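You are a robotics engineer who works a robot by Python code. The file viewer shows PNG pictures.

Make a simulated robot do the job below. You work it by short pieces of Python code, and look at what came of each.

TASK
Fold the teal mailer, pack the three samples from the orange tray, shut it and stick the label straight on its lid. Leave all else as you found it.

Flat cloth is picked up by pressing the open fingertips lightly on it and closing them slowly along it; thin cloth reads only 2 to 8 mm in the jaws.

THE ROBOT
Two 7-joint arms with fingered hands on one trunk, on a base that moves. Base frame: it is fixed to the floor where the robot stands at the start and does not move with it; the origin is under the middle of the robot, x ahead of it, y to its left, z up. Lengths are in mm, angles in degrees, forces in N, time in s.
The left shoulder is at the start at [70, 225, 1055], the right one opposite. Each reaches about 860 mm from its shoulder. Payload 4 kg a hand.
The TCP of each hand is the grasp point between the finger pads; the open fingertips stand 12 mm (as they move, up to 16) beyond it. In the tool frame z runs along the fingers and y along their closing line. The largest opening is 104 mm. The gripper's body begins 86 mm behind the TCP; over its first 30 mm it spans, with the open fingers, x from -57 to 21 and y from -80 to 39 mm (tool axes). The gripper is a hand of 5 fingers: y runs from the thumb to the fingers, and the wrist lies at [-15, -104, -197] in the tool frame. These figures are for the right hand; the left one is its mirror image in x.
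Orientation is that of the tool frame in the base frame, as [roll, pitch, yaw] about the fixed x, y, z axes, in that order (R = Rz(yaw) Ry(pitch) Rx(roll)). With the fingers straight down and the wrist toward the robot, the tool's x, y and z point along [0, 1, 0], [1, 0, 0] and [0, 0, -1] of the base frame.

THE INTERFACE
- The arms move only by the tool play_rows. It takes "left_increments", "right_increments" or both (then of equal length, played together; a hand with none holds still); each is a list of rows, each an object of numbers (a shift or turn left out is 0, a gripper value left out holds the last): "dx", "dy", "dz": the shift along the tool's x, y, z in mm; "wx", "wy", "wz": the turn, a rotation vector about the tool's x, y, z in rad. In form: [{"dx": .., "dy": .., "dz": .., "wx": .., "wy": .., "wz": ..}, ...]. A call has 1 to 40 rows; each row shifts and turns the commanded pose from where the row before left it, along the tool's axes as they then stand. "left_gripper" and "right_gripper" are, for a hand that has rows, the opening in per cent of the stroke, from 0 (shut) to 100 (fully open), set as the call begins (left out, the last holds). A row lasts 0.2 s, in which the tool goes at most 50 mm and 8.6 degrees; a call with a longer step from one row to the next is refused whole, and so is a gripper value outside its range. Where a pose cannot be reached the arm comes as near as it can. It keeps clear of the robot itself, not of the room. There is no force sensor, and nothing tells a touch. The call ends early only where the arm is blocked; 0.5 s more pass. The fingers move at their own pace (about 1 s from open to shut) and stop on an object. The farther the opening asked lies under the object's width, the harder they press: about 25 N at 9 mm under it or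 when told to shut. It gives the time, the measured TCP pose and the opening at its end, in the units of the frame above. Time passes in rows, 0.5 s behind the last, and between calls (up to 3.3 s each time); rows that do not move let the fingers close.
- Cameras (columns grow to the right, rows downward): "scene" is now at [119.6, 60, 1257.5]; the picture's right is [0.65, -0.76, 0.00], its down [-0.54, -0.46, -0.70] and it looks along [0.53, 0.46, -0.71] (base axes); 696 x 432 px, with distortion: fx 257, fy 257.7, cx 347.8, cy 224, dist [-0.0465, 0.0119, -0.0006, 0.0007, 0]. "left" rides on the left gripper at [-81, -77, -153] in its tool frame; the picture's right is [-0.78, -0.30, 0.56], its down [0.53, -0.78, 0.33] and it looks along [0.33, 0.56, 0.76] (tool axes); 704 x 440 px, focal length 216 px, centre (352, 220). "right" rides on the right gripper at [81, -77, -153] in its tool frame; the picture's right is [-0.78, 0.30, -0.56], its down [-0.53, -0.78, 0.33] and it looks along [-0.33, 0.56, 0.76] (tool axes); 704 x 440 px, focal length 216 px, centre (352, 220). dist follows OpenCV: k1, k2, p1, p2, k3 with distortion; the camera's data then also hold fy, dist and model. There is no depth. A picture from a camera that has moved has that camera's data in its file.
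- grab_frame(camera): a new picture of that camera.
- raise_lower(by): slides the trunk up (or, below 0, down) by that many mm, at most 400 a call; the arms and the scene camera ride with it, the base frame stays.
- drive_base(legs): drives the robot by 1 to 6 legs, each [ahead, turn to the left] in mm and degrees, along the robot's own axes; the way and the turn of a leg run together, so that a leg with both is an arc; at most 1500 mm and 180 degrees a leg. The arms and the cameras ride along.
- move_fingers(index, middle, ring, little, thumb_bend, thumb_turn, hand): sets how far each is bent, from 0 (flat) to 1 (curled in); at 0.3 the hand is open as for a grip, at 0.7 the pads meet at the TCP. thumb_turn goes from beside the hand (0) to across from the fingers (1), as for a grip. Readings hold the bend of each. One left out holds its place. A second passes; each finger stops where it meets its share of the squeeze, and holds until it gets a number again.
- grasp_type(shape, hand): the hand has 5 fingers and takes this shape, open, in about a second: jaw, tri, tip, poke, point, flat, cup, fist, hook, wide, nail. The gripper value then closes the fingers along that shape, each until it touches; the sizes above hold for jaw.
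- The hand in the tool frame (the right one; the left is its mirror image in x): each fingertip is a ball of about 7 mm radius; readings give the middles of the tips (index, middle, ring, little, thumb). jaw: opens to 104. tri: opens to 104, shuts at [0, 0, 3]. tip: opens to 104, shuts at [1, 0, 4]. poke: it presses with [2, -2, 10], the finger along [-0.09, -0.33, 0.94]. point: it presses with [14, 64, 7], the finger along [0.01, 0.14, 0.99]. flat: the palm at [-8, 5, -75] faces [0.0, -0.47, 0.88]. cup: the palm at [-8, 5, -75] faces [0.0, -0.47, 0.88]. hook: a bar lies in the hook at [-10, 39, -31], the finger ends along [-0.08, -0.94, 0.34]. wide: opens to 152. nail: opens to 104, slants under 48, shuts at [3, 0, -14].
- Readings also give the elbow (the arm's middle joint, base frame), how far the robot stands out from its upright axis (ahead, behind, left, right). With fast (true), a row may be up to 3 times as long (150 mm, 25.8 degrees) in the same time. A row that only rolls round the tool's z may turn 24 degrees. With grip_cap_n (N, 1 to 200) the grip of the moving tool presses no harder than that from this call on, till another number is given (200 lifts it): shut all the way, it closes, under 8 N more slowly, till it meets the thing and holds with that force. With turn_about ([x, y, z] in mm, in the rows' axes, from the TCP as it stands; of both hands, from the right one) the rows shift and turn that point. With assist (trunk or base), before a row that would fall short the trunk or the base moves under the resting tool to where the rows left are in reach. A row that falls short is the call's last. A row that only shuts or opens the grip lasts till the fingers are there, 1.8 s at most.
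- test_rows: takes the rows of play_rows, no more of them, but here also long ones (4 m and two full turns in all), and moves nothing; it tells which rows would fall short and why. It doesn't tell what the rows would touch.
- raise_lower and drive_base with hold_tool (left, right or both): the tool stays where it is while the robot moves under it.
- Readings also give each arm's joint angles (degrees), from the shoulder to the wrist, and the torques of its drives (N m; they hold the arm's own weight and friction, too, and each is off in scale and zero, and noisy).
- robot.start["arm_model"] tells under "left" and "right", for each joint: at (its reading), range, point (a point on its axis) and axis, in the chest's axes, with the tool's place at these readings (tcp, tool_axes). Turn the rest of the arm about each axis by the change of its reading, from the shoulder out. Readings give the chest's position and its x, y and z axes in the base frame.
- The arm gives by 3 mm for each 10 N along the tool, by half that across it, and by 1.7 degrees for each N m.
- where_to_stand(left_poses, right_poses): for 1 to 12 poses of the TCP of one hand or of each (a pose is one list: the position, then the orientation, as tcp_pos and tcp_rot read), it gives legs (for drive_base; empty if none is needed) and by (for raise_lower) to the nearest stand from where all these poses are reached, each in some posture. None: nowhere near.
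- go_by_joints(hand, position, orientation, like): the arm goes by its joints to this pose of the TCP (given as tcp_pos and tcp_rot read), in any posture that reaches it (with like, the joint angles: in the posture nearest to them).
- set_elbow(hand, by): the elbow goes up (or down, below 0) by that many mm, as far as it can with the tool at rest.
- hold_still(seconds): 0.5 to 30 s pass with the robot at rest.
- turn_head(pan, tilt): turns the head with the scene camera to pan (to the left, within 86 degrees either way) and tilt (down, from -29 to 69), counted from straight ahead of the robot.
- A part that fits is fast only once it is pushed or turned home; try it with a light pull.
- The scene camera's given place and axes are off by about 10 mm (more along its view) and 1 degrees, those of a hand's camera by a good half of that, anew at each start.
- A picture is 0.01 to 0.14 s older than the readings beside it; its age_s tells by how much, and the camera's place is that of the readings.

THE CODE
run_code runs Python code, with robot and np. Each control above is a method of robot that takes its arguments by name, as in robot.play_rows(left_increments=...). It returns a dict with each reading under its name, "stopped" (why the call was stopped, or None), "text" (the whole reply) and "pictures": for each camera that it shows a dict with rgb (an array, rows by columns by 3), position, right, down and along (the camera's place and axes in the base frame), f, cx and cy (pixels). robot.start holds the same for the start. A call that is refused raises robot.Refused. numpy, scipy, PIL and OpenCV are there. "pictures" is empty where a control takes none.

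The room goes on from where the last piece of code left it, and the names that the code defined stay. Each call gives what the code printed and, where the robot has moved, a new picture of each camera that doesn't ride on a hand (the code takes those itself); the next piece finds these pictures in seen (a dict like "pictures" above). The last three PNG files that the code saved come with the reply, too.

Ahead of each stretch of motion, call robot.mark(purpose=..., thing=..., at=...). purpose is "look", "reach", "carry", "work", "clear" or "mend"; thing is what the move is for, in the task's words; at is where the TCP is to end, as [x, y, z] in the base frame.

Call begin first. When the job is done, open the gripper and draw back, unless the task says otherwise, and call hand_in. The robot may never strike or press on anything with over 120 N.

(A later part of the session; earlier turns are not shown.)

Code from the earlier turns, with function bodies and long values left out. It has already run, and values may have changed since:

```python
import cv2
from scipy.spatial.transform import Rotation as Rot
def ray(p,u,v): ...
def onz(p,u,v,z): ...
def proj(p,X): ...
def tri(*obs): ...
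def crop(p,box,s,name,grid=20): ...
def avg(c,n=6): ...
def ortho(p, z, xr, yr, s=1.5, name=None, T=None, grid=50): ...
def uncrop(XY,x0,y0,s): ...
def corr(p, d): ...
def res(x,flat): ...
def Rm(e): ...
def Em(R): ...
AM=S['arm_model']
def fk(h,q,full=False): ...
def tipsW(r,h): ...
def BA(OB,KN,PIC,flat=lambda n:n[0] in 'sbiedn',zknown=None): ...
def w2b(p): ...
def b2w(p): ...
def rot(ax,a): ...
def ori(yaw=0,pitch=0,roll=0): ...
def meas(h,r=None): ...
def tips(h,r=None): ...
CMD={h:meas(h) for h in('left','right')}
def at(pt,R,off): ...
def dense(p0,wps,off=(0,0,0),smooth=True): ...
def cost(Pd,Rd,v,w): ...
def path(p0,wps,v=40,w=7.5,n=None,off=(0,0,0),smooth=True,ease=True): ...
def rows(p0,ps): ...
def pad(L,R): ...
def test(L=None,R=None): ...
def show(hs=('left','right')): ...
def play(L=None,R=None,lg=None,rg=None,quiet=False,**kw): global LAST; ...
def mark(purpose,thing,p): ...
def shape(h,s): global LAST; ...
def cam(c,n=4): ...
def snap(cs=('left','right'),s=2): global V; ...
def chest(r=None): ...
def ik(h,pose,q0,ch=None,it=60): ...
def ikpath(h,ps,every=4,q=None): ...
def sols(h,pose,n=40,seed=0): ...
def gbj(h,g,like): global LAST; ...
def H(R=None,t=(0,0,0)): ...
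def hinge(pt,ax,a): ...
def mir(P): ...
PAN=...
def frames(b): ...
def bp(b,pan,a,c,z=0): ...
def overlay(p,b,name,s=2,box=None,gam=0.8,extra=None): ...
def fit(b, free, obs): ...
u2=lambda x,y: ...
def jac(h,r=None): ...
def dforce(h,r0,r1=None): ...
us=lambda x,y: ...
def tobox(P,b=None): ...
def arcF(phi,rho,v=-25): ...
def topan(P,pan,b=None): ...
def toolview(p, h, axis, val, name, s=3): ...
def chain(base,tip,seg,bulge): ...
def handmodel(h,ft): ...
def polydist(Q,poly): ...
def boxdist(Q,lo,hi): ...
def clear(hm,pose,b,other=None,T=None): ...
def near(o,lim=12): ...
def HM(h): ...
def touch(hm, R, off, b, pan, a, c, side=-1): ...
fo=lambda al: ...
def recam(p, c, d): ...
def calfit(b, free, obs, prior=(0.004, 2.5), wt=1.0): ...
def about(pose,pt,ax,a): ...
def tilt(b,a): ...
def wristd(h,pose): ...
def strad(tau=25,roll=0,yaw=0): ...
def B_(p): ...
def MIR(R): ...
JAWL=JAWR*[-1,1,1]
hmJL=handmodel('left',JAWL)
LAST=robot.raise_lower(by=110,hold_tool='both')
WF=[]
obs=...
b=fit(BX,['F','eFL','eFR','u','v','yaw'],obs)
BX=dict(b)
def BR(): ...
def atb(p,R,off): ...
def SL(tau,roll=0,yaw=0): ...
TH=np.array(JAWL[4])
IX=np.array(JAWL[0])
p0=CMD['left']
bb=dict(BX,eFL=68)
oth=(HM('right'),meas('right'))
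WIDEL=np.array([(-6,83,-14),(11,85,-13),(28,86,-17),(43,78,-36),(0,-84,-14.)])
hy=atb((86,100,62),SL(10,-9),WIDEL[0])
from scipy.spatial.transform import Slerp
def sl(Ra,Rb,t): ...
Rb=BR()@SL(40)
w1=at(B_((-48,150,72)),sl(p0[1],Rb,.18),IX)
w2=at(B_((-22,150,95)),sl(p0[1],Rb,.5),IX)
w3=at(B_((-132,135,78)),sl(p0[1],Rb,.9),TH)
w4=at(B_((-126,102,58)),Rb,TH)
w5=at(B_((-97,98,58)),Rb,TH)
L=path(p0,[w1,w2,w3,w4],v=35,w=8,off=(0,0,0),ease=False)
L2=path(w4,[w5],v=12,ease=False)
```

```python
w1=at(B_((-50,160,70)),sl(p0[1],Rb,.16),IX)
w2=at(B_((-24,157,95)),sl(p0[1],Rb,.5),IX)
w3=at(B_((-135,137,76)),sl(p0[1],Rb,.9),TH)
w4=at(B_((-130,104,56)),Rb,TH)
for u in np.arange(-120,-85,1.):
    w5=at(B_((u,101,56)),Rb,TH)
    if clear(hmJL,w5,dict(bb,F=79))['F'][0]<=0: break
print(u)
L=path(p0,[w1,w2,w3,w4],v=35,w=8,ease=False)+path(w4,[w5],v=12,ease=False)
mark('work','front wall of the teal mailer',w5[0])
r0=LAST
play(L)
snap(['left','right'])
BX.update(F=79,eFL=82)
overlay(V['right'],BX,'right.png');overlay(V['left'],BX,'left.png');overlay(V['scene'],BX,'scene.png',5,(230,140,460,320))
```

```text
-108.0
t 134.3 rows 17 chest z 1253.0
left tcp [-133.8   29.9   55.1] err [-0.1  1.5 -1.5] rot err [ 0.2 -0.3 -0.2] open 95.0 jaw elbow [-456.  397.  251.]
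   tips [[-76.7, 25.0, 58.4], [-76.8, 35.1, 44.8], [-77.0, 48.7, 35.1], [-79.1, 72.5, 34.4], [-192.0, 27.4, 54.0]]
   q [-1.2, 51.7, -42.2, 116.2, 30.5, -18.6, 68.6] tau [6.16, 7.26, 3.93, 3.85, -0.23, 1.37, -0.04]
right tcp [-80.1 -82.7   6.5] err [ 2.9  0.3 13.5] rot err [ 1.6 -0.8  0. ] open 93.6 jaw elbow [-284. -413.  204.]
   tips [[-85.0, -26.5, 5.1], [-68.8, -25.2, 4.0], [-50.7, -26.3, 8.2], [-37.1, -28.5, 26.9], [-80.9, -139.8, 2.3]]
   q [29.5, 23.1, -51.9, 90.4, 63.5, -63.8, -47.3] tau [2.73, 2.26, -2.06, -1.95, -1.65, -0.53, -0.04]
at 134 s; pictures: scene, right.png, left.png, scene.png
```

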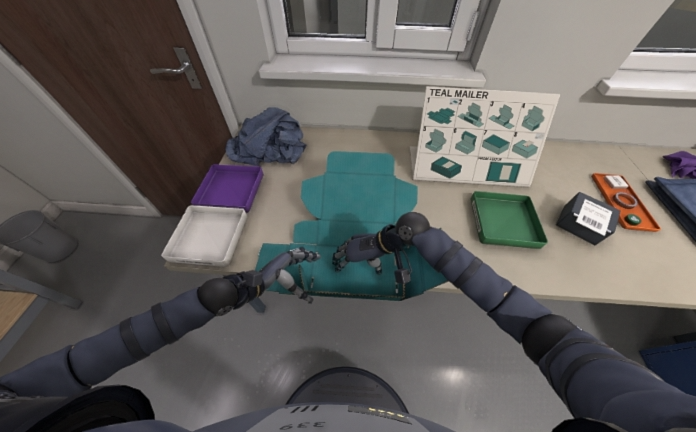

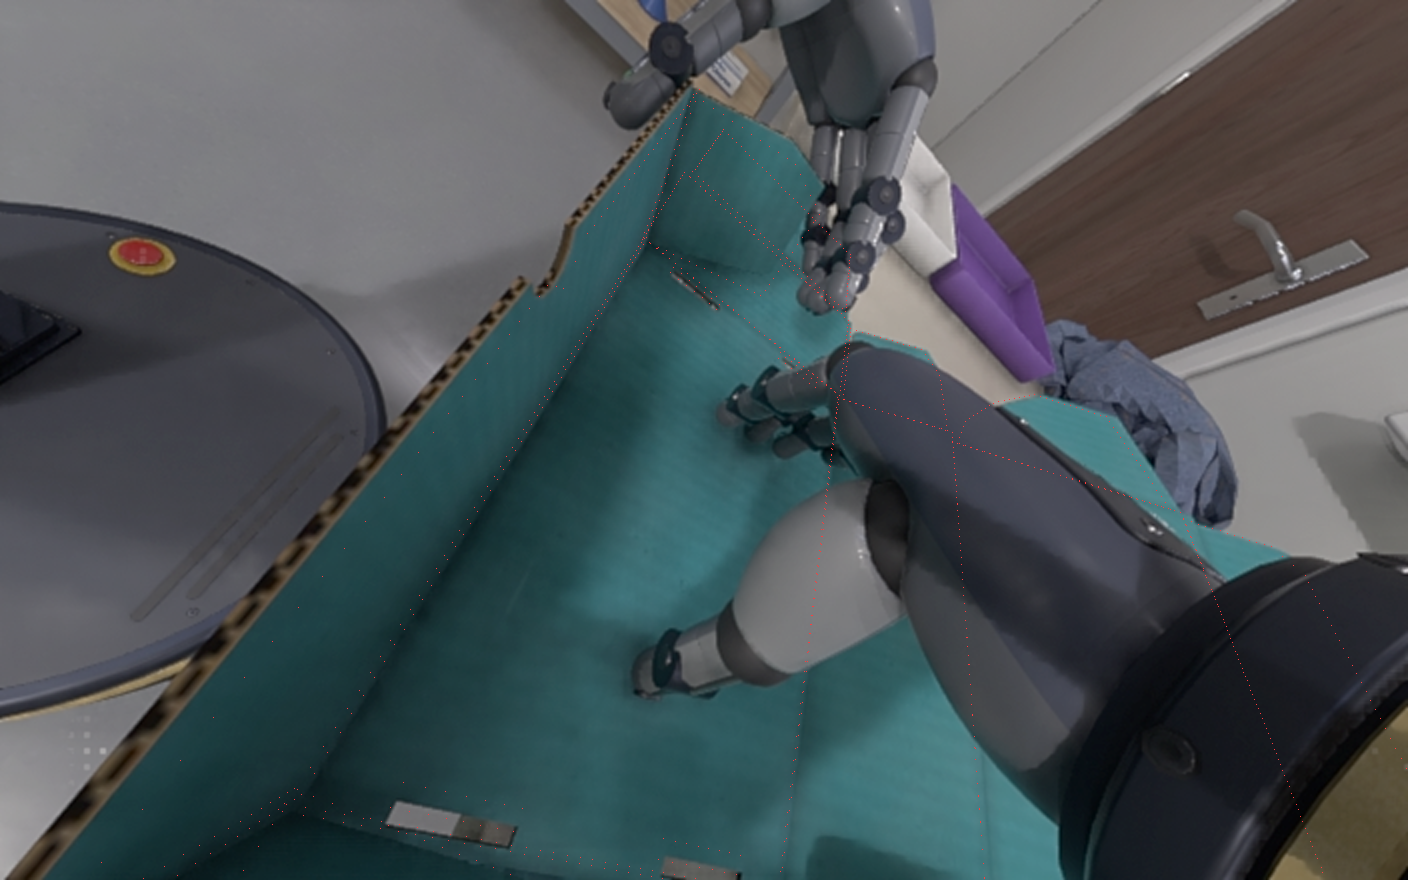

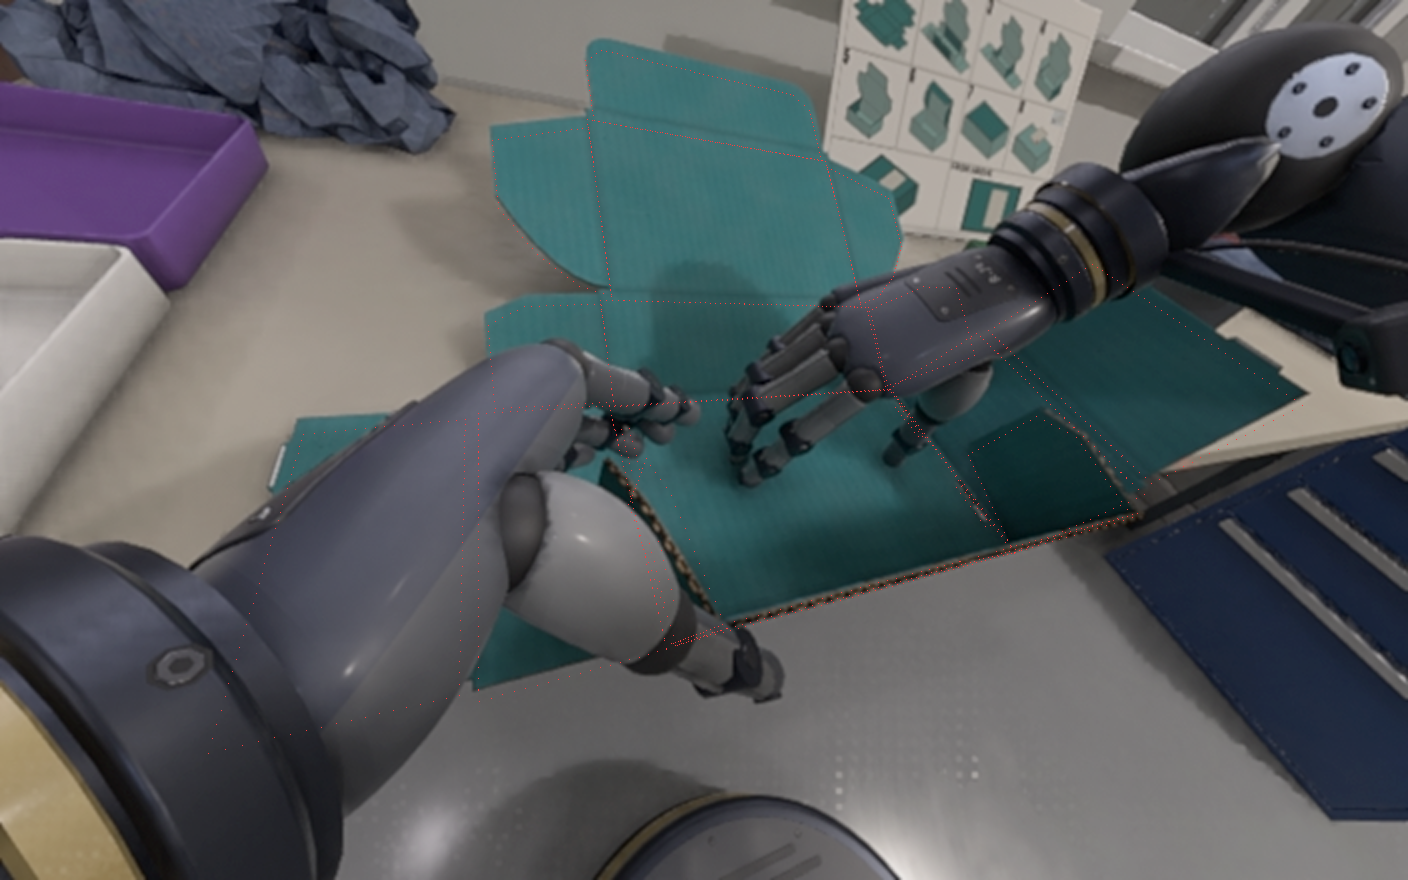

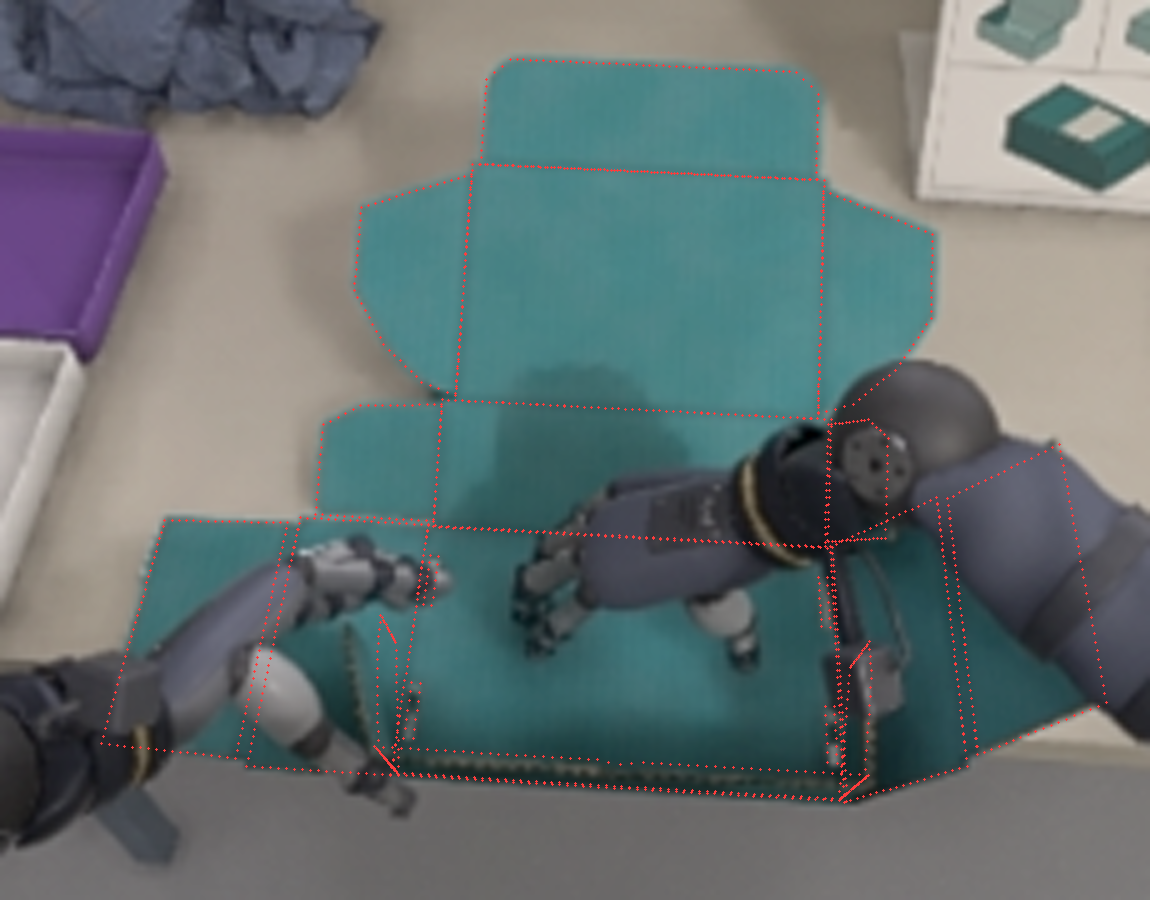

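```python
obs=[(V['right'],'F',-152,117,u2(692,84)),(V['right'],'F',-152,11,u2(569,220)),(V['right'],'F',-152,-11,u2(522,280)),(V['left'],'F',-152,-117,u2(1142,513)),
(V['left'],'eFL',-134,188,u2(609,460)),(V['scene'],'eFL',-134,188,uncrop((347,624),230,140,5)),(V['left'],'oL',-77,197,u2(474,689)),(V['left'],'eFR',-134,-188,u2(1046,409)),(V['left'],'iR',-70,-278,u2(1307,396)),(V['left'],'iL',70,278,u2(297,419))]
b=fit(BX,['F','eFL','eFR','oR','u','v','yaw'],obs)
def jawtips(g,h='left'):
    g=g/100.;t=np.array([(6,7+52*g,4-g),(-11,7+52.5*g,4),(-27-g,8+52*g,0),(-42-g,10+47*g,-12-7*g),(0,-8-52*g,3)])
    if h=='left': t[:,0]*=-1
    return t
def hmj(g,h='left'): return handmodel(h,jawtips(g,h))
def pclear(hm,pose,b,pan):
    C,r,nm=hm;T=frames(b)[pan];Q=(pose[0]+C@pose[1].T-T[:3,3])@T[:3,:3];d=polydist(Q,PAN[pan][3])-r;i=d.argmin();return d[i],str(nm[i]),Q[i]
def push(hm,pose,b,key,pans=None,step=1,mx=178):
    b=dict(b);hit=None
    while b[key]<mx:
        o=min([pclear(hm,pose,b,p)+(p,) for p in (pans or [key])],key=lambda o:o[0])
        if o[0]>=0: break
        hit=(o[3],o[1],o[2].round());b[key]+=step
    return b,hit
Rp=BR()@SL(28)
for g,th in [(95,(-112,140,58)),(95,(-112,170,58)),(50,(-106,170,58)),(50,(-104,150,58)),(50,(-104,130,58)),(50,(-104,110,58)),(50,(-102,90,58)),(50,(-100,75,58)),(35,(-99,75,58)),(20,(-99,75,58)),(10,(-99,75,58))]:
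    ps=at(B_(th),Rp,jawtips(g)[4]);hm=hmj(g)
    if g==95: bb=dict(b)
    bb,hit=push(hm,ps,bb,'eFL')
    print(g,th,tobox(ps[0]+ps[1]@jawtips(g)[0]).round(),round(bb['eFL']),hit,near(clear(hm,ps,bb,oth),8))
```

```text
{'F': 72.6, 'eFL': 69.4, 'eFR': 87.1, 'oR': 54.2, 'u': -80.0, 'v': -73.3, 'yaw': 0.7} res [1.4 1.2 5.  6.4 5.  0.7 0.5 3.8 0.5 5.4]
95 (-112, 140, 58) [  2. 137.  63.] 69 None {}
95 (-112, 170, 58) [  2. 167.  63.] 69 None {}
50 (-106, 170, 58) [-39. 167.  63.] 69 None {}
50 (-104, 150, 58) [-37. 147.  63.] 70 ('eFL', 'indexT', array([-128.,  176.,  -10.])) {'eFL': (0.8, 'indexT')}
50 (-104, 130, 58) [-37. 127.  63.] 90 ('eFL', 'indexT', array([-128.,  170.,  -10.])) {'F': (7.9, 'thumbT'), 'eFL': (0.5, 'indexT')}
50 (-104, 110, 58) [-37. 107.  63.] 111 ('eFL', 'indexT', array([-128.,  171.,   -9.])) {'F': (3.4, 'thumbT'), 'eFL': (0.3, 'indexT')}
50 (-102, 90, 58) [-35.  87.  63.] 127 ('eFL', 'indexT', array([-127.,  180.,   -9.])) {'F': (1.3, 'thumbT'), 'eFL': (0.1, 'indexT')}
50 (-100, 75, 58) [-33.  72.  63.] 136 ('eFL', 'indexT', array([-126.,  190.,  -10.])) {'F': (-0.7, 'thumbT'), 'eFL': (1.2, 'indexT')}
35 (-99, 75, 58) [-48.  72.  63.] 145 ('eFL', 'indexT', array([-131.,  180.,  -10.])) {'F': (-1.6, 'thumbT'), 'eFL': (0.6, 'indexT')}
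20 (-99, 75, 58) [-63.  71.  63.] 159 ('eFL', 'middleT', array([-121.,  162.,   -9.])) {'F': (-1.6, 'thumbT'), 'eFL': (0.1, 'middleT')}
10 (-99, 75, 58) [-74.  71.  63.] 175 ('eFL', 'ringT', array([-112.,  146.,  -10.])) {'F': (-1.6, 'thumbT'), 'eFL': (0.2, 'ringT')}
at 134 s; pictures: none, as the robot has not moved
```

```python
BX=fit(BX,['F','eFL'],[obs[0],obs[1],obs[2],obs[5]]);BX['eFR']=87;BX['oR']=52
g=26;tp=jawtips(g);hm=hmj(g);bb=dict(BX)
Rp=BR()@SL(26,-8)
for th in [(-104,172,56),(-104,150,56),(-104,135,56),(-104,120,56),(-102,105,56),(-101,90,56),(-100,72,56)]:
    ps=at(B_(th),Rp,tp[4])
    bb,hit=push(hm,ps,bb,'eFL')
    print(g,th,tobox(ps[0]+ps[1]@tp[0]).round(),round(bb['eFL']),hit,near(clear(hm,ps,bb,oth),12))
```

```text
{'F': 75.2, 'eFL': 69.4} res [2.6 1.5 3.8 0.2]
26 (-104, 172, 56) [-62. 169.  55.] 69 None {}
26 (-104, 150, 56) [-62. 147.  55.] 69 None {'eFL': (9.2, 'indexT')}
26 (-104, 135, 56) [-62. 132.  55.] 78 ('eFL', 'indexT', array([-127.,  148.,  -10.])) {'eFL': (0.1, 'indexT')}
26 (-104, 120, 56) [-62. 117.  55.] 108 ('eFL', 'indexT', array([-127.,  145.,  -10.])) {'F': (3.3, 'thumbT'), 'eFL': (0.3, 'indexT')}
26 (-102, 105, 56) [-60. 102.  55.] 131 ('eFL', 'indexT', array([-127.,  150.,  -10.])) {'F': (1.0, 'thumbT'), 'eFL': (0.4, 'indexT')}
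26 (-101, 90, 56) [-59.  87.  55.] 146 ('eFL', 'middleT', array([-112.,  151.,  -10.])) {'F': (-0.0, 'thumbT'), 'eFL': (0.3, 'middleT')}
26 (-100, 72, 56) [-58.  69.  55.] 157 ('eFL', 'middleT', array([-112.,  165.,  -10.])) {'F': (-1.0, 'thumbT'), 'eFL': (0.5, 'middleT')}
at 134 s; pictures: none, as the robot has not moved
```

```python
a1=at(B_((-112,174,56)),Rp,TH)
a2=at(B_((-106,170,56)),Rp,tp[4]);a3=at(B_((-104,120,56)),Rp,tp[4]);a4=at(B_((-100,70,56)),Rp,tp[4])
L1=path(CMD['left'],[a1],v=35,ease=False)
L2=path(a1,[a2],n=3,ease=False)+path(a2,[a3,a4],v=24)
print([near(clear(hmJL,ps,BX,oth),8) for ps in L1])
test(L1+L2)
mark('work','left front ear of the teal mailer',a4[0])
play(L1,quiet=True);play(L2,lg=26)
snap([])
BX.update(eFL=157)
overlay(V['right'],BX,'right.png');overlay(V['left'],BX,'left.png');overlay(V['scene'],BX,'scene.png',5,(230,140,460,320))
```

```text
[{}, {}, {'sL': (6.5, 'littleT'), 'iL': (3.7, 'littleT'), 'table': (6.2, 'littleT')}]
12 rows: every row is in reach
left fingertips at the last pose, as now bent (base frame): [[478.0, 337.0, 835.0], [474.0, 343.0, 819.0], [469.0, 352.0, 807.0], [460.0, 373.0, 800.0], [368.0, 305.0, 846.0]]
t 137.9 rows 9 chest z 1255.1
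left tcp [-163.4   -2.9   52. ] err [-0.2  0.1 -1.3] rot err [ 0.  -0.1 -0.2] open 26.6 jaw elbow [-460.  391.  247.]
   tips [[-142.3, -8.1, 52.0], [-144.3, -1.6, 37.5], [-146.5, 8.9, 24.9], [-145.8, 26.3, 17.6], [-186.5, -6.3, 54.1]]
   q [-2.2, 50.1, -46.9, 112.8, 49.0, -9.0, 61.6] tau [4.88, 7.02, 3.1, 4.24, -0.09, 1.48, -0.03]
right tcp [-80.4 -81.5   6.2] err [ 2.5  1.5 13.2] rot err [ 1.7 -0.8  0. ] open 93.3 jaw elbow [-287. -411.  205.]
   tips [[-85.3, -25.4, 4.9], [-68.4, -24.2, 3.9], [-51.1, -25.1, 8.0], [-37.5, -27.4, 26.7], [-81.9, -139.1, 3.0]]
   q [29.3, 22.9, -51.9, 90.0, 63.5, -63.4, -47.6] tau [2.26, 3.97, -1.2, -1.77, -1.8, -0.68, -0.09]
at 138 s; pictures: scene, right.png, left.png, scene.png
```

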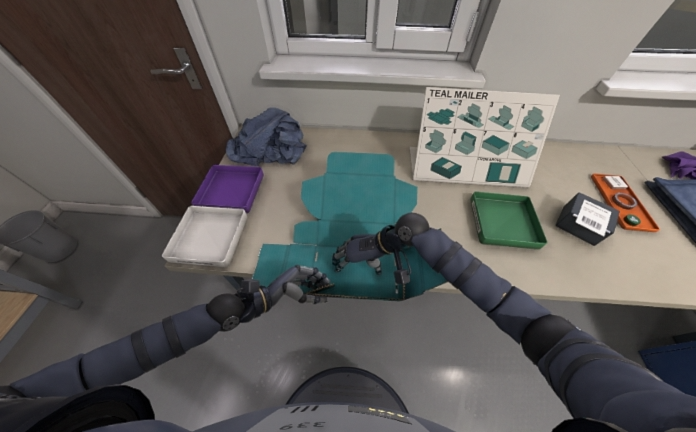

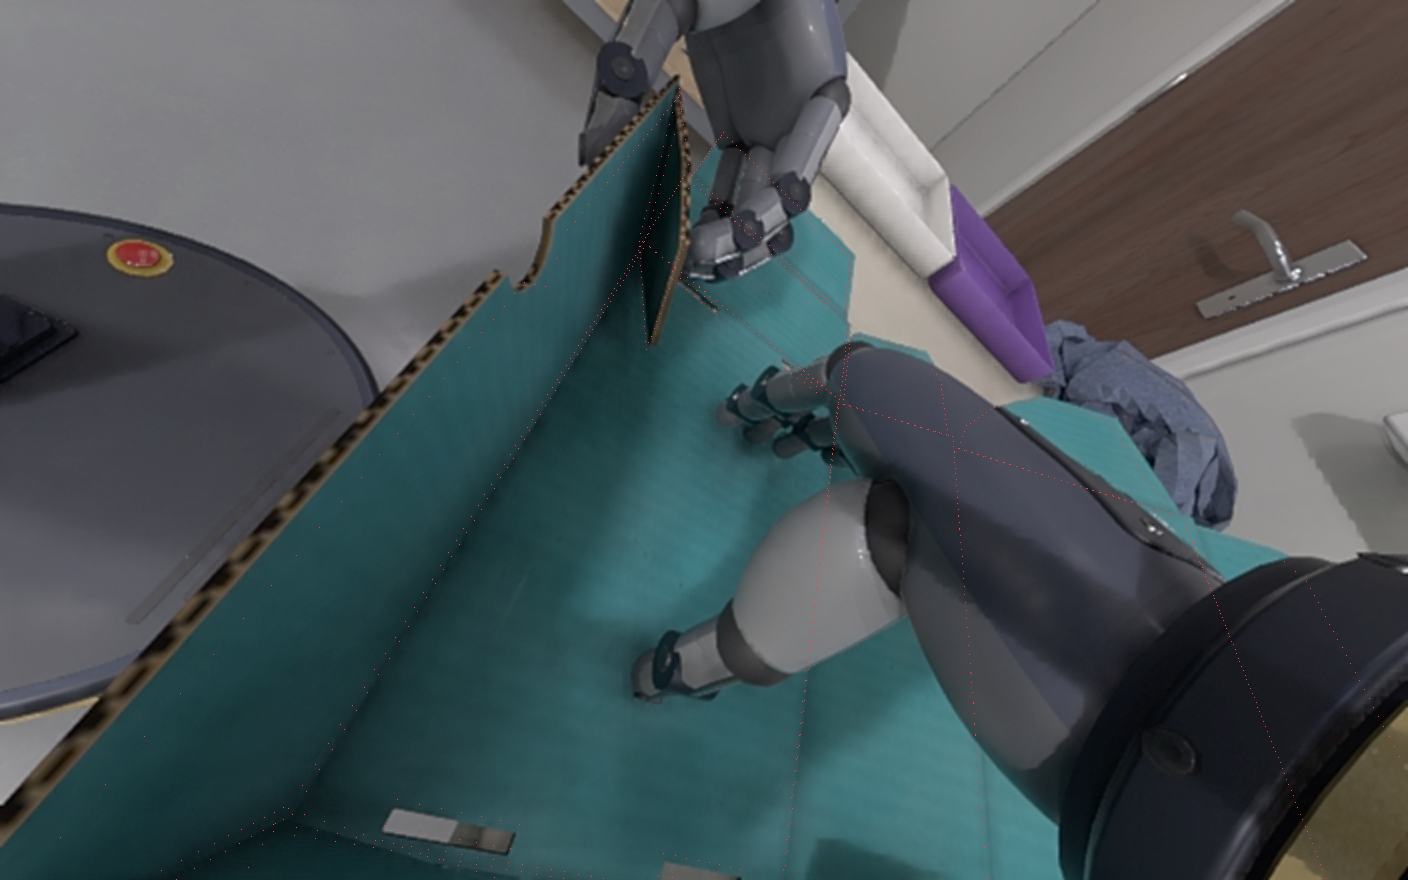

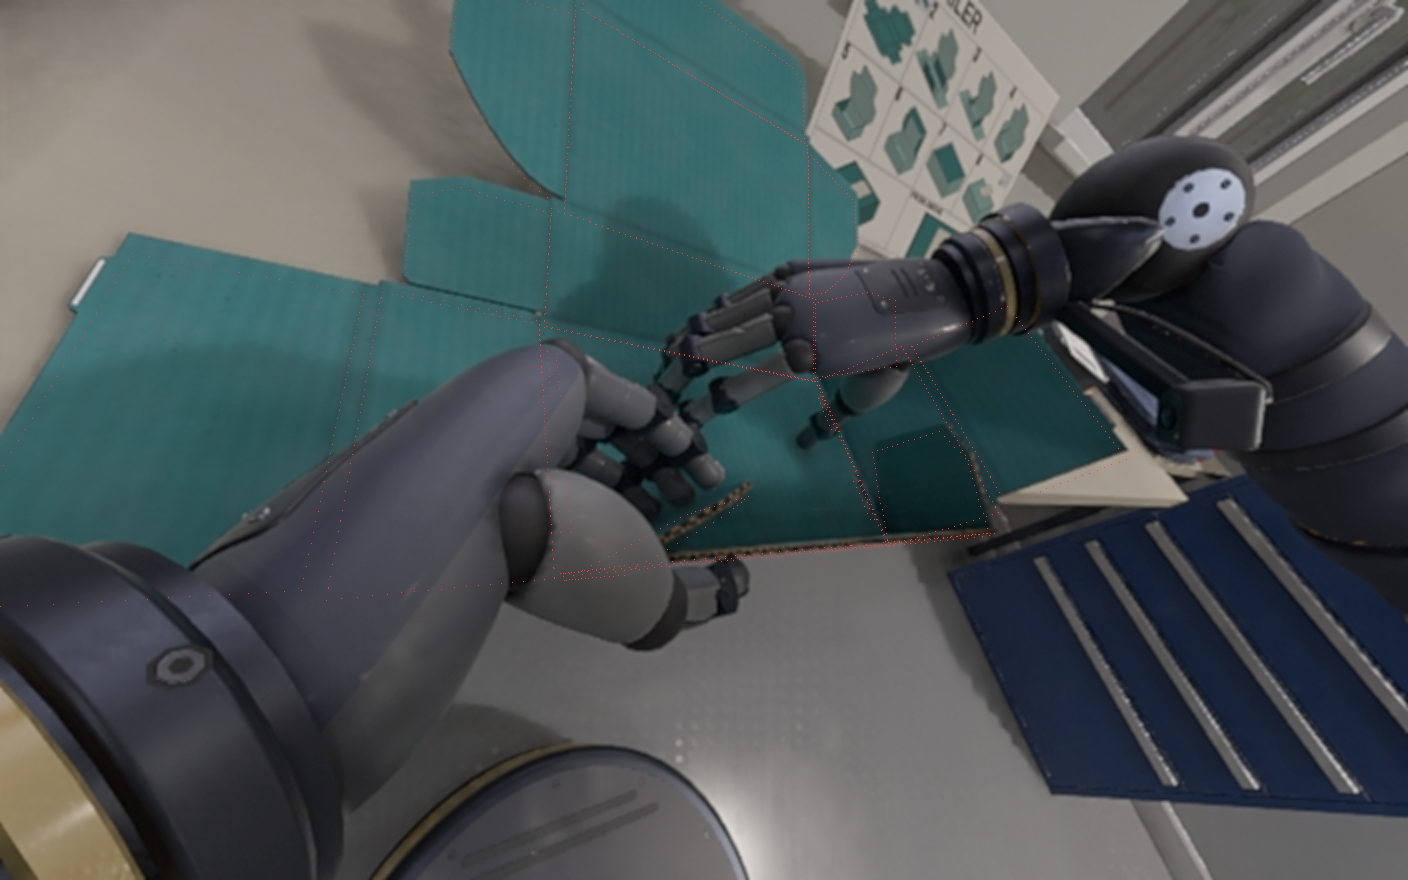

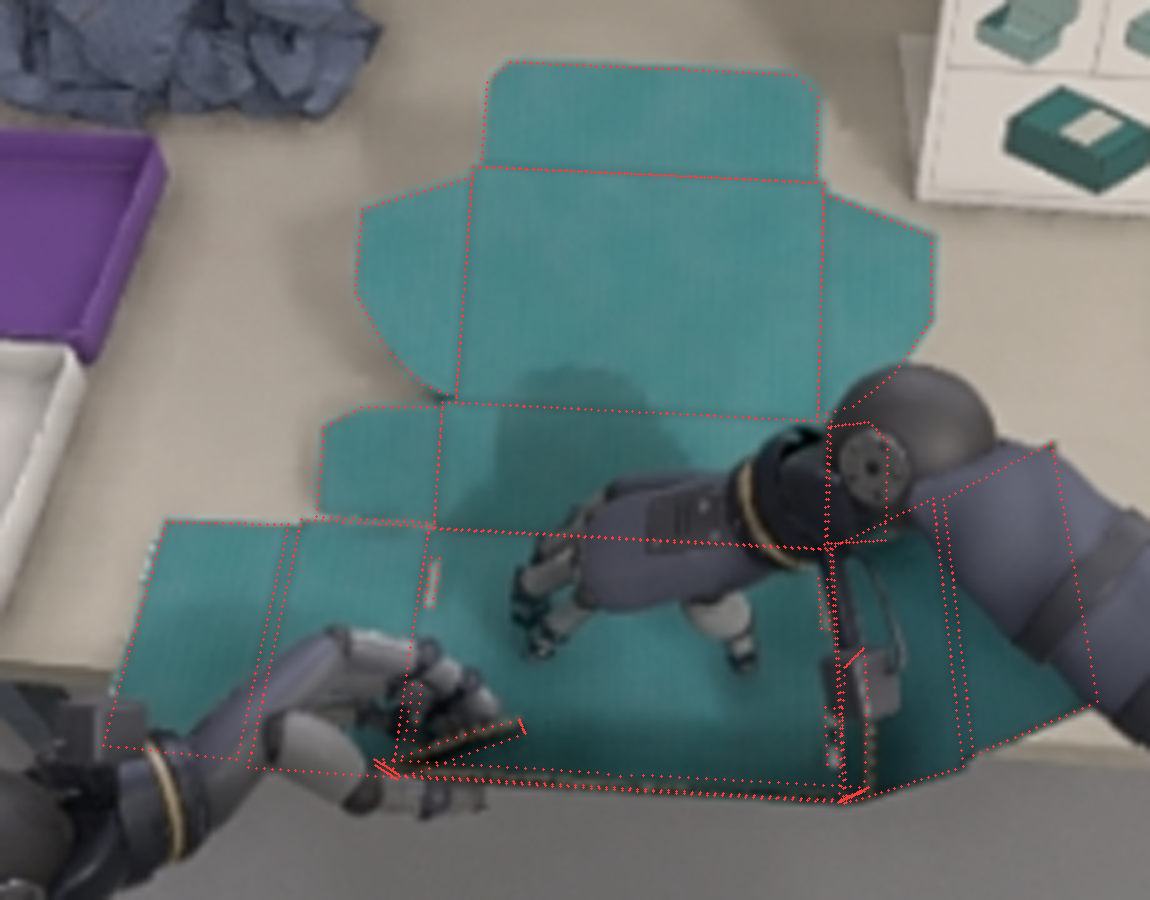

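```python
hmW=handmodel('left',WIDEL)
print(near(clear(hmW,CMD['left'],dict(BX,eFL=85),oth),25),near(clear(hmj(80),CMD['left'],dict(BX,eFL=100),oth),25))
mark('clear','left front ear of the teal mailer',CMD['left'][0])
shape('left','wide')
snap([])
BX.update(eFL=85,F=74)
overlay(V['right'],BX,'right.png');overlay(V['left'],BX,'left.png')
print(LAST['text'][-900:])
```

```text
{'base': (14.1, 'littleT'), 'eFL': (-3.8, 'littleT'), 'oL': (13.8, 'littleT'), 'table': (16.3, 'littleT'), 'hand': (17.7, 'indexT/middle1')} {'base': (10.2, 'littleT'), 'F': (16.8, 'thumb1'), 'eFL': (-9.8, 'middle2'), 'oL': (13.4, 'little3'), 'table': (13.3, 'littleT'), 'hand': (24.7, 'indexT/index1')}
left wide [[-6.7, 80.2, -13.0], [10.4, 78.4, -10.7], [27.8, 80.5, -13.8], [46.7, 71.1, -30.1], [1.5, -82.4, -13.3]] [0.15, 0.18, 0.16, 0.09, 0.0, 1.0] 148.4
3.3]]
left_joint angles: [-2.2, 50.2, -47.0, 112.8, 49.0, -9.0, 61.7]
left_joint torques: [5.25, 6.92, 3.21, 3.81, -0.13, 1.44, -0.17]
left_elbow: [24.7, 615.7, 1032.8]
right_tcp_pos: [524.7, 273.4, 792.3]
right_tcp_rot: [178.3, 0.8, -164.2]
right_opening: 93.3
right_shape: jaw
right_bend: [0.32, 0.32, 0.32, 0.33, 0.37, 0.97]
right_fingertips: [[5.9, 56.0, 2.9], [-11.0, 57.4, 4.2], [-28.4, 56.9, 0.3], [-42.3, 55.4, -18.3], [0.5, -57.7, 1.5]]
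right_joint angles: [29.3, 22.9, -51.9, 90.0, 63.5, -63.4, -47.6]
right_joint torques: [2.99, 3.7, -1.64, -2.11, -1.77, -0.76, -0.08]
right_elbow: [421.6, -101.5, 991.1]
trunk travel left (down, up): [-750.0, 190.0]
robot x, y, heading: [96.0, 148.6, 17.8]
stands out: [507.0, 270.0, 548.0, 418.0]
chest position: [96.4, 145.3, 1255.1]
chest axes: [[0.9512, 0.3084, 0.0025], [-0.3084, 0.9512, 0.0006], [-0.0022, -0.0013, 1.0]]
head pan, tilt: [2.9, 55.0]
at 139 s; pictures: scene, right.png, left.png
```

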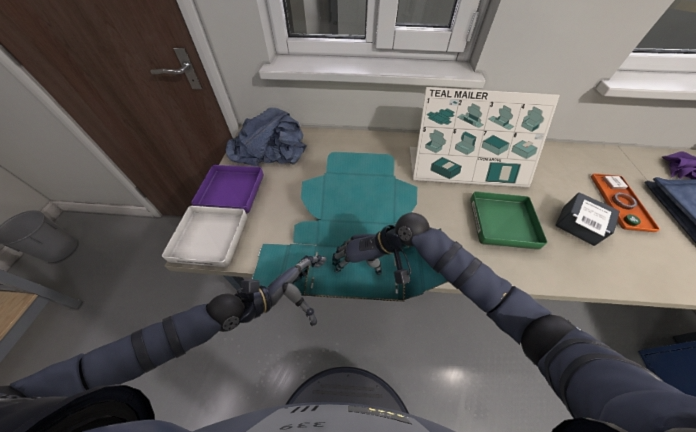

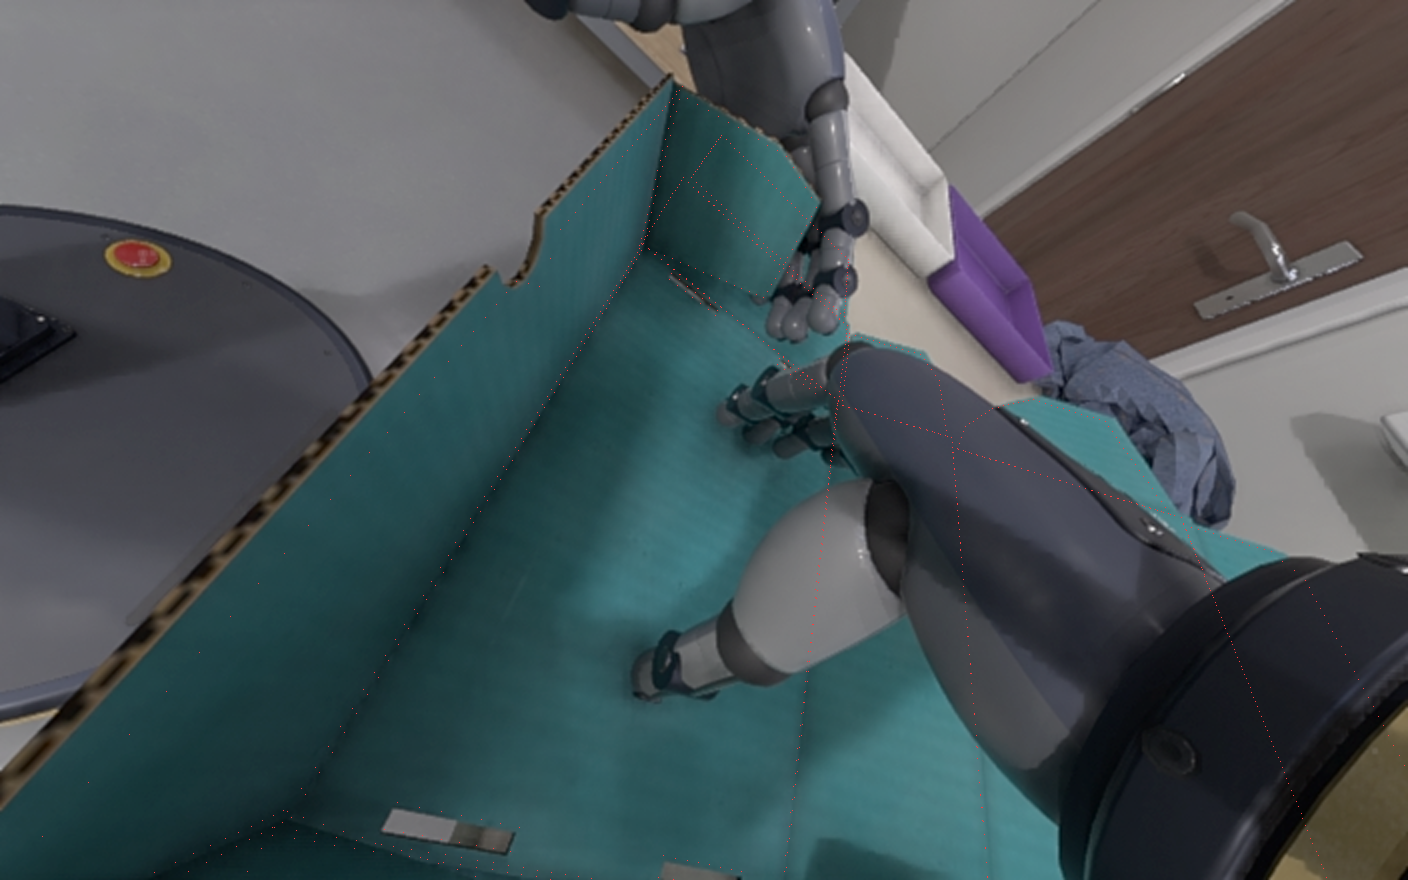

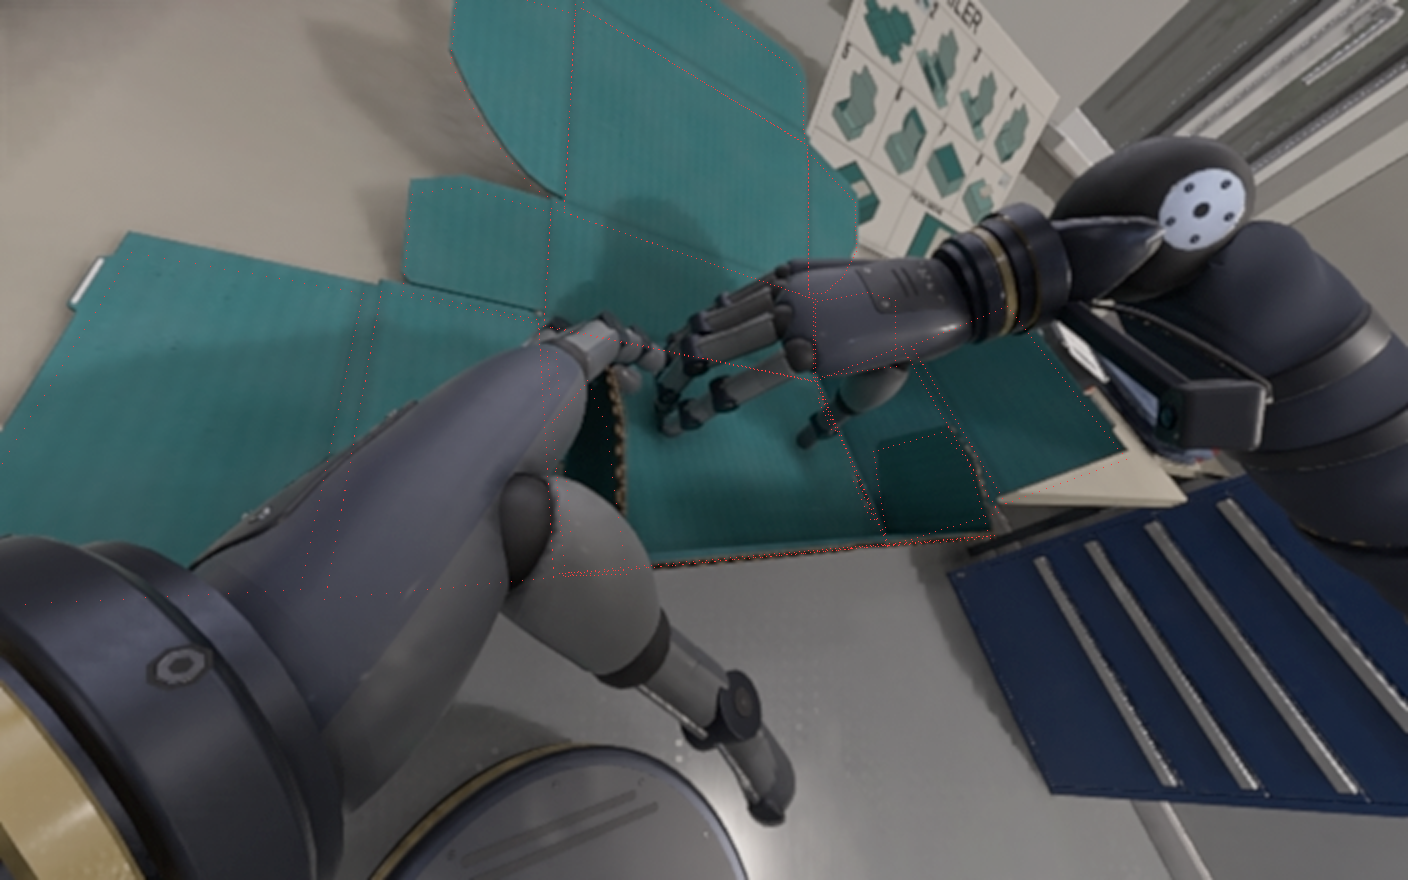

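```python
BX.update(F=72,eFL=86)
WIDEL=np.array([(-6.7,82,-15),(10.4,82,-13),(27.8,83,-16),(46.7,73,-32),(1.5,-82.4,-13.3)]);hmW=handmodel('left',WIDEL)
def closest(Q,poly):
    P=np.array(poly,float);q=Q[:2]
    inside=cv2.pointPolygonTest(P.astype(np.float32),(float(q[0]),float(q[1])),False)>=0
    if inside: c=q
    else:
        A=P;Bq=np.roll(P,-1,0);t=np.clip(((q-A)*(Bq-A)).sum(1)/((Bq-A)**2).sum(1),0,1);C=A+t[:,None]*(Bq-A);c=C[np.linalg.norm(C-q,axis=1).argmin()]
    return np.r_[c,np.clip(Q[2],-3,0)]
def simB(ps_list,b,hm,every=1,oth=None):
    b=dict(b)
    for i,ps in enumerate(ps_list):
        b,h1=push(hm,ps,b,'B',['B','lid','dL'],step=.5,mx=120)
        b['eBL']=max(0,b['eBL']-3)
        b,h2=push(hm,ps,b,'eBL',step=1,mx=140)
        s=''
        for h in(h1,h2):
            if h:
                c=closest(h[2],PAN[h[0]][3]);n=c-h[2];n/=np.linalg.norm(n)+1e-9;s+=f' {h[0]}:{h[1]}@{c[:2].round()} nz={n[2]:.2f}'
        if i%every==0 or i==len(ps_list)-1:
            o=near(clear(hm,ps,b,oth),8);[o.pop(k,None) for k in('B','eBL')]
            print(i,tobox(ps[0]+ps[1]@WIDEL[0]).round(),'B',b['B'],'e',b['eBL'],s,o)
    return b
def wallpose(Bang,a,c,dep,tau,extra=0,yaw=0,tip=None):
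    # left hand, index tip a mm up the back wall, at c across, dep under its inner face
    bb=dict(BX,B=Bang);p=bp(bb,'B',76.5+a,c,-dep)
    R=BR()@rot('y',90-Bang+extra)@SL(tau,0,yaw)
    return at(p,R,WIDEL[0] if tip is None else tip)
E0=wallpose(27.5,62,200,17,22,8,-10);E1=wallpose(27.5,62,160,14,22,6,-10);E2=wallpose(33,64,125,12,20,4,-8);E3=wallpose(45,64,103,11,16,4,-4);E4=wallpose(72,64,101,11,10,4,0)
print(E0[1].round(2),[round(wristd('left',e)) for e in(E0,E1,E2,E3,E4)])
Ls=path(E0,[E1,E2,E3,E4],v=6,w=2,off=WIDEL[0],ease=False)
print(near(clear(hmW,E0,BX,oth),15))
simB(Ls,BX,hmW,2,oth);
sols('left',E0,20)
```

```text
[[-0.9   0.33 -0.28]
 [ 0.35  0.18 -0.92]
 [-0.25 -0.93 -0.28]] [554, 539, 509, 477, 460]
{'eBL': (11.6, 'indexT'), 'table': (-0.3, 'ringT')}
0 [138. 194.  13.] B 27.5 e 0  {'table': (-0.4, 'ringT')}
2 [138. 182.  14.] B 27.5 e 0  {'table': (-0.2, 'ringT')}
4 [138. 171.  15.] B 27.5 e 1  eBL:ring3@[109. 188.] nz=0.95 {'table': (0.5, 'ringT')}
6 [137. 159.  16.] B 27.5 e 11  eBL:littleT@[ 97. 188.] nz=0.71 {'table': (1.3, 'ringT')}
8 [137. 147.  18.] B 27.5 e 18  eBL:little2@[102. 188.] nz=0.64 {'table': (1.9, 'ringT')}
10 [136. 135.  21.] B 27.5 e 28  eBL:ring1@[125. 188.] nz=0.65 {'table': (3.5, 'ringT')}
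12 [136. 124.  25.] B 29.0 e 42  B:indexT@[141. 117.] nz=0.39 eBL:indexT@[141. 118.] nz=1.00 {'table': (5.4, 'ringT')}
14 [134. 115.  29.] B 36.5 e 45  B:middleT@[124. 117.] nz=0.99 eBL:ring1@[129. 188.] nz=0.85 {'dL': (5.6, 'index2'), 'table': (7.1, 'ringT')}
16 [132. 108.  33.] B 42.0 e 49  B:index2@[146. 117.] nz=0.77 eBL:ring1@[130. 188.] nz=0.97 {'lid': (6.8, 'index3'), 'dL': (3.5, 'index2')}
18 [129. 103.  36.] B 48.0 e 51  B:index2@[146. 117.] nz=0.77 eBL:palm@[133. 188.] nz=0.79 {'lid': (7.3, 'index2'), 'dL': (2.8, 'index2')}
20 [127. 103.  39.] B 51.5 e 51  B:index2@[146. 117.] nz=0.81 eBL:palm@[132. 188.] nz=0.83 {'lid': (7.1, 'index2'), 'dL': (3.3, 'index2')}
22 [124. 102.  42.] B 55.0 e 51  B:index2@[145. 117.] nz=0.87 eBL:palm@[130. 188.] nz=0.86 {'lid': (7.0, 'index2'), 'dL': (3.7, 'index2')}
24 [121. 102.  45.] B 59.0 e 51  B:index2@[145. 117.] nz=0.87 eBL:palm@[129. 188.] nz=0.91 {'lid': (7.4, 'index2'), 'dL': (4.3, 'index2')}
26 [118. 101.  48.] B 62.5 e 51  B:index2@[145. 117.] nz=0.87 eBL:palm@[128. 188.] nz=0.91 {'lid': (7.3, 'index2'), 'dL': (4.7, 'index2')}
28 [115. 101.  51.] B 66.0 e 55  B:index2@[144. 117.] nz=0.87 eBL:littleT@[ 93. 126.] nz=1.00 {'lid': (7.2, 'index2'), 'dL': (5.2, 'index2'), 'oL': (7.7, 'littleT')}
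30 [111. 101.  53.] B 70.0 e 59  B:index2@[144. 117.] nz=0.87 eBL:littleT@[ 92. 124.] nz=1.00 {'lid': (7.5, 'index2'), 'dL': (5.7, 'index2'), 'oL': (7.3, 'littleT')}
32 [107. 101.  55.] B 74.0 e 64  B:index2@[144. 117.] nz=0.87 eBL:littleT@[ 92. 123.] nz=1.00 {'lid': (7.8, 'index2'), 'dL': (6.3, 'index2'), 'oL': (7.0, 'littleT')}
33 [105. 101.  56.] B 75.5 e 68  B:index2@[144. 117.] nz=0.87 eBL:littleT@[ 92. 123.] nz=1.00 {'lid': (7.4, 'index2'), 'dL': (6.4, 'index2'), 'oL': (6.8, 'littleT')}
[  71.   44. -103.   68.  -47.   54. -117.] [-231.  366.  384.]
[  48.   42.  -61.   68.  -78.   70. -108.] [-267.  356.  304.]
[ 42.  38. -47.  68.  92. -76.  73.] [-277.  341.  277.]
[  32.   26.  -19.   68. -110.   92. -109.] [-288.  286.  226.]
[  32.    4.   16.   68.   33. -110.   56.] [-273.  176.  200.]
[  57.  -20.   79.   68.  -37. -109.   17.] [-191.   56.  303.]
[  72.  -20.  104.   68.  120.   98. -172.] [-161.   58.  365.]
[ 73. -19. 107.  68. -63. -96.   7.] [-158.   61.  373.]
at 139 s; pictures: none, as the robot has not moved
```

```python
E0=wallpose(27.5,68,204,15,24,8,-10);E1=wallpose(27.5,68,160,13,24,6,-10);E2=wallpose(33,67,125,12,22,4,-8);E3=wallpose(46,63,104,14,17,4,-4);E4=wallpose(72,62,102,15,10,2,0)
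p0=CMD['left']
w1=(p0[0]+[22,42,14],sl(p0[1],E0[1],.08))
w2=at(B_((90,212,45)),sl(p0[1],E0[1],.6),WIDEL[0])
La=path(p0,[w1,w2,E0],v=35,w=7.5,off=WIDEL[0],ease=False)
for i,ps in enumerate(La): print(i,tobox(ps[0]+ps[1]@WIDEL[4]).round(),tobox(ps[0]+ps[1]@WIDEL[0]).round(),near(clear(hmW,ps,BX,oth),14))
Ls=path(E0,[E1,E2,E3,E4],v=6,w=2,off=WIDEL[0],ease=False)
bE=simB(Ls,BX,hmW,3,oth)
print('right hand vs box',near(clear(oth[0],oth[1],dict(bE,B=80)),30))
for ex in range(2,-12,-2):
    ps=wallpose(74,62,102,15,10,ex,0);d,nm,Q=pclear(hmW,ps,BX,'eFL');print(ex,tobox(ps[0]+ps[1]@WIDEL[4]).round(),round(d,1),nm,Q.round())
Lb=path(E0,[E1,E2,E3,E4],v=22,w=7,off=WIDEL[0])
q=ikpath('left',La+Lb,3);test(La+Lb)
```

```text
0 [-144.  111.   85.] [ 18. 111.  61.] {}
1 [-127.  134.  100.] [ 33. 136.  62.] {}
2 [-109.  155.  116.] [ 46. 160.  60.] {}
3 [-88. 175. 130.] [ 59. 183.  56.] {}
4 [-65. 190. 142.] [ 72. 202.  52.] {}
5 [-39. 196. 153.] [ 86. 211.  47.] {}
6 [-12. 194. 161.] [ 99. 212.  41.] {}
7 [ 17. 190. 166.] [114. 211.  35.] {}
8 [ 49. 184. 169.] [128. 209.  27.] {'eBL': (12.1, 'indexT'), 'table': (9.7, 'ringT')}
9 [ 81. 177. 168.] [143. 204.  18.] {'table': (4.6, 'ringT')}
0 [143. 198.  18.] B 27.5 e 0  {'table': (4.5, 'ringT')}
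3 [143. 180.  19.] B 27.5 e 0  {'table': (4.6, 'ringT')}
6 [142. 163.  20.] B 27.5 e 4  eBL:ring3@[119. 188.] nz=1.00 {'table': (5.2, 'ringT')}
9 [141. 145.  22.] B 27.5 e 19  eBL:little2@[109. 188.] nz=0.77 {'table': (5.5, 'ringT')}
12 [139. 127.  25.] B 27.5 e 36  eBL:ring1@[130. 188.] nz=0.85 {'dL': (7.6, 'index3'), 'table': (7.0, 'ringT')}
15 [136. 115.  29.] B 36.0 e 44  B:index3@[144. 117.] nz=0.89 eBL:ring1@[132. 188.] nz=0.81 {'lid': (7.1, 'indexT'), 'dL': (3.7, 'index2'), 'table': (7.6, 'ringT')}
18 [132. 106.  33.] B 42.5 e 49  B:index2@[146. 117.] nz=0.87 eBL:ring1@[130. 188.] nz=0.99 {'lid': (6.4, 'index3'), 'dL': (3.0, 'index2')}
21 [128. 104.  36.] B 48.5 e 50  B:index2@[145. 117.] nz=0.71 eBL:palm@[129. 188.] nz=0.79 {'lid': (7.5, 'index2'), 'dL': (4.2, 'index2'), 'table': (7.7, 'littleT')}
24 [124. 103.  40.] B 53.5 e 50  B:index2@[144. 117.] nz=0.77 eBL:palm@[126. 188.] nz=0.86 {'dL': (5.8, 'index2'), 'oL': (6.7, 'littleT'), 'table': (6.5, 'littleT')}
27 [120. 102.  43.] B 58.5 e 50  B:index2@[143. 117.] nz=0.77 eBL:palm@[123. 188.] nz=0.91 {'dL': (7.1, 'index2'), 'oL': (5.4, 'littleT'), 'table': (5.6, 'littleT')}
30 [116. 102.  47.] B 63.5 e 49  B:index2@[142. 117.] nz=0.77 eBL:palm@[120. 188.] nz=0.89 {'oL': (4.6, 'littleT'), 'table': (5.1, 'littleT')}
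33 [112. 102.  51.] B 68.5 e 49  B:index2@[142. 117.] nz=0.77 eBL:palm@[118. 188.] nz=0.94 {'base': (7.2, 'littleT'), 'oL': (4.2, 'littleT'), 'table': (5.0, 'littleT')}
35 [108. 102.  53.] B 72.0 e 49  B:index2@[142. 117.] nz=0.81 eBL:palm@[116. 188.] nz=0.94 {'base': (6.8, 'littleT'), 'oL': (4.3, 'littleT'), 'table': (5.2, 'littleT')}
right hand vs box {'base': (-4.2, 'thumbT'), 'B': (26.0, 'littleT'), 'table': (-1.7, 'thumbT')}
2 [-52. 102.  97.] 9.8 thumb3 [-165.  174.    1.]
0 [-54. 102.  92.] 4.3 thumb3 [-160.  171.    1.]
-2 [-55. 102.  86.] -1.2 thumb3 [-155.  168.    1.]
-4 [-56. 102.  80.] -6.2 thumb3 [-150.  165.    0.]
-6 [-57. 102.  75.] -8.1 thumb3 [-145.  163.    0.]
-8 [-57. 102.  69.] -8.3 thumb3 [-140.  160.   -0.]
-10 [-58. 102.  63.] -8.4 thumb3 [-135.  158.   -0.]
0 [  5.  57. -52. 113.  57.  -8.  63.] 0.0 elbow [-439.  413.  277.]
3 [ 31.  67. -70. 108.  98. -19.  52.] 0.0 elbow [-386.  443.  348.]
6 [ 41.  59. -65.  93. 103. -47.  63.] 0.0 elbow [-340.  422.  336.]
9 [ 52.  41. -65.  65. 105. -71.  70.] 0.0 elbow [-257.  354.  315.]
12 [ 48.  40. -63.  74.  98. -64.  77.] 0.0 elbow [-262.  347.  300.]
15 [ 35.  44. -58.  90.  91. -42.  74.] 0.0 elbow [-315.  367.  273.]
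18 [ 18.  45. -48.  95.  98. -25.  46.] 0.0 elbow [-379.  370.  241.]
20 [  6.  39. -35.  94. 107. -26.  22.] 0.0 elbow [-420.  344.  209.]
21 rows: every row is in reach
left fingertips at the last pose, as now bent (base frame): [[592.0, 410.0, 836.0], [586.0, 410.0, 820.0], [580.0, 415.0, 805.0], [560.0, 427.0, 796.0], [441.0, 363.0, 888.0]]
at 139 s; pictures: scene
```

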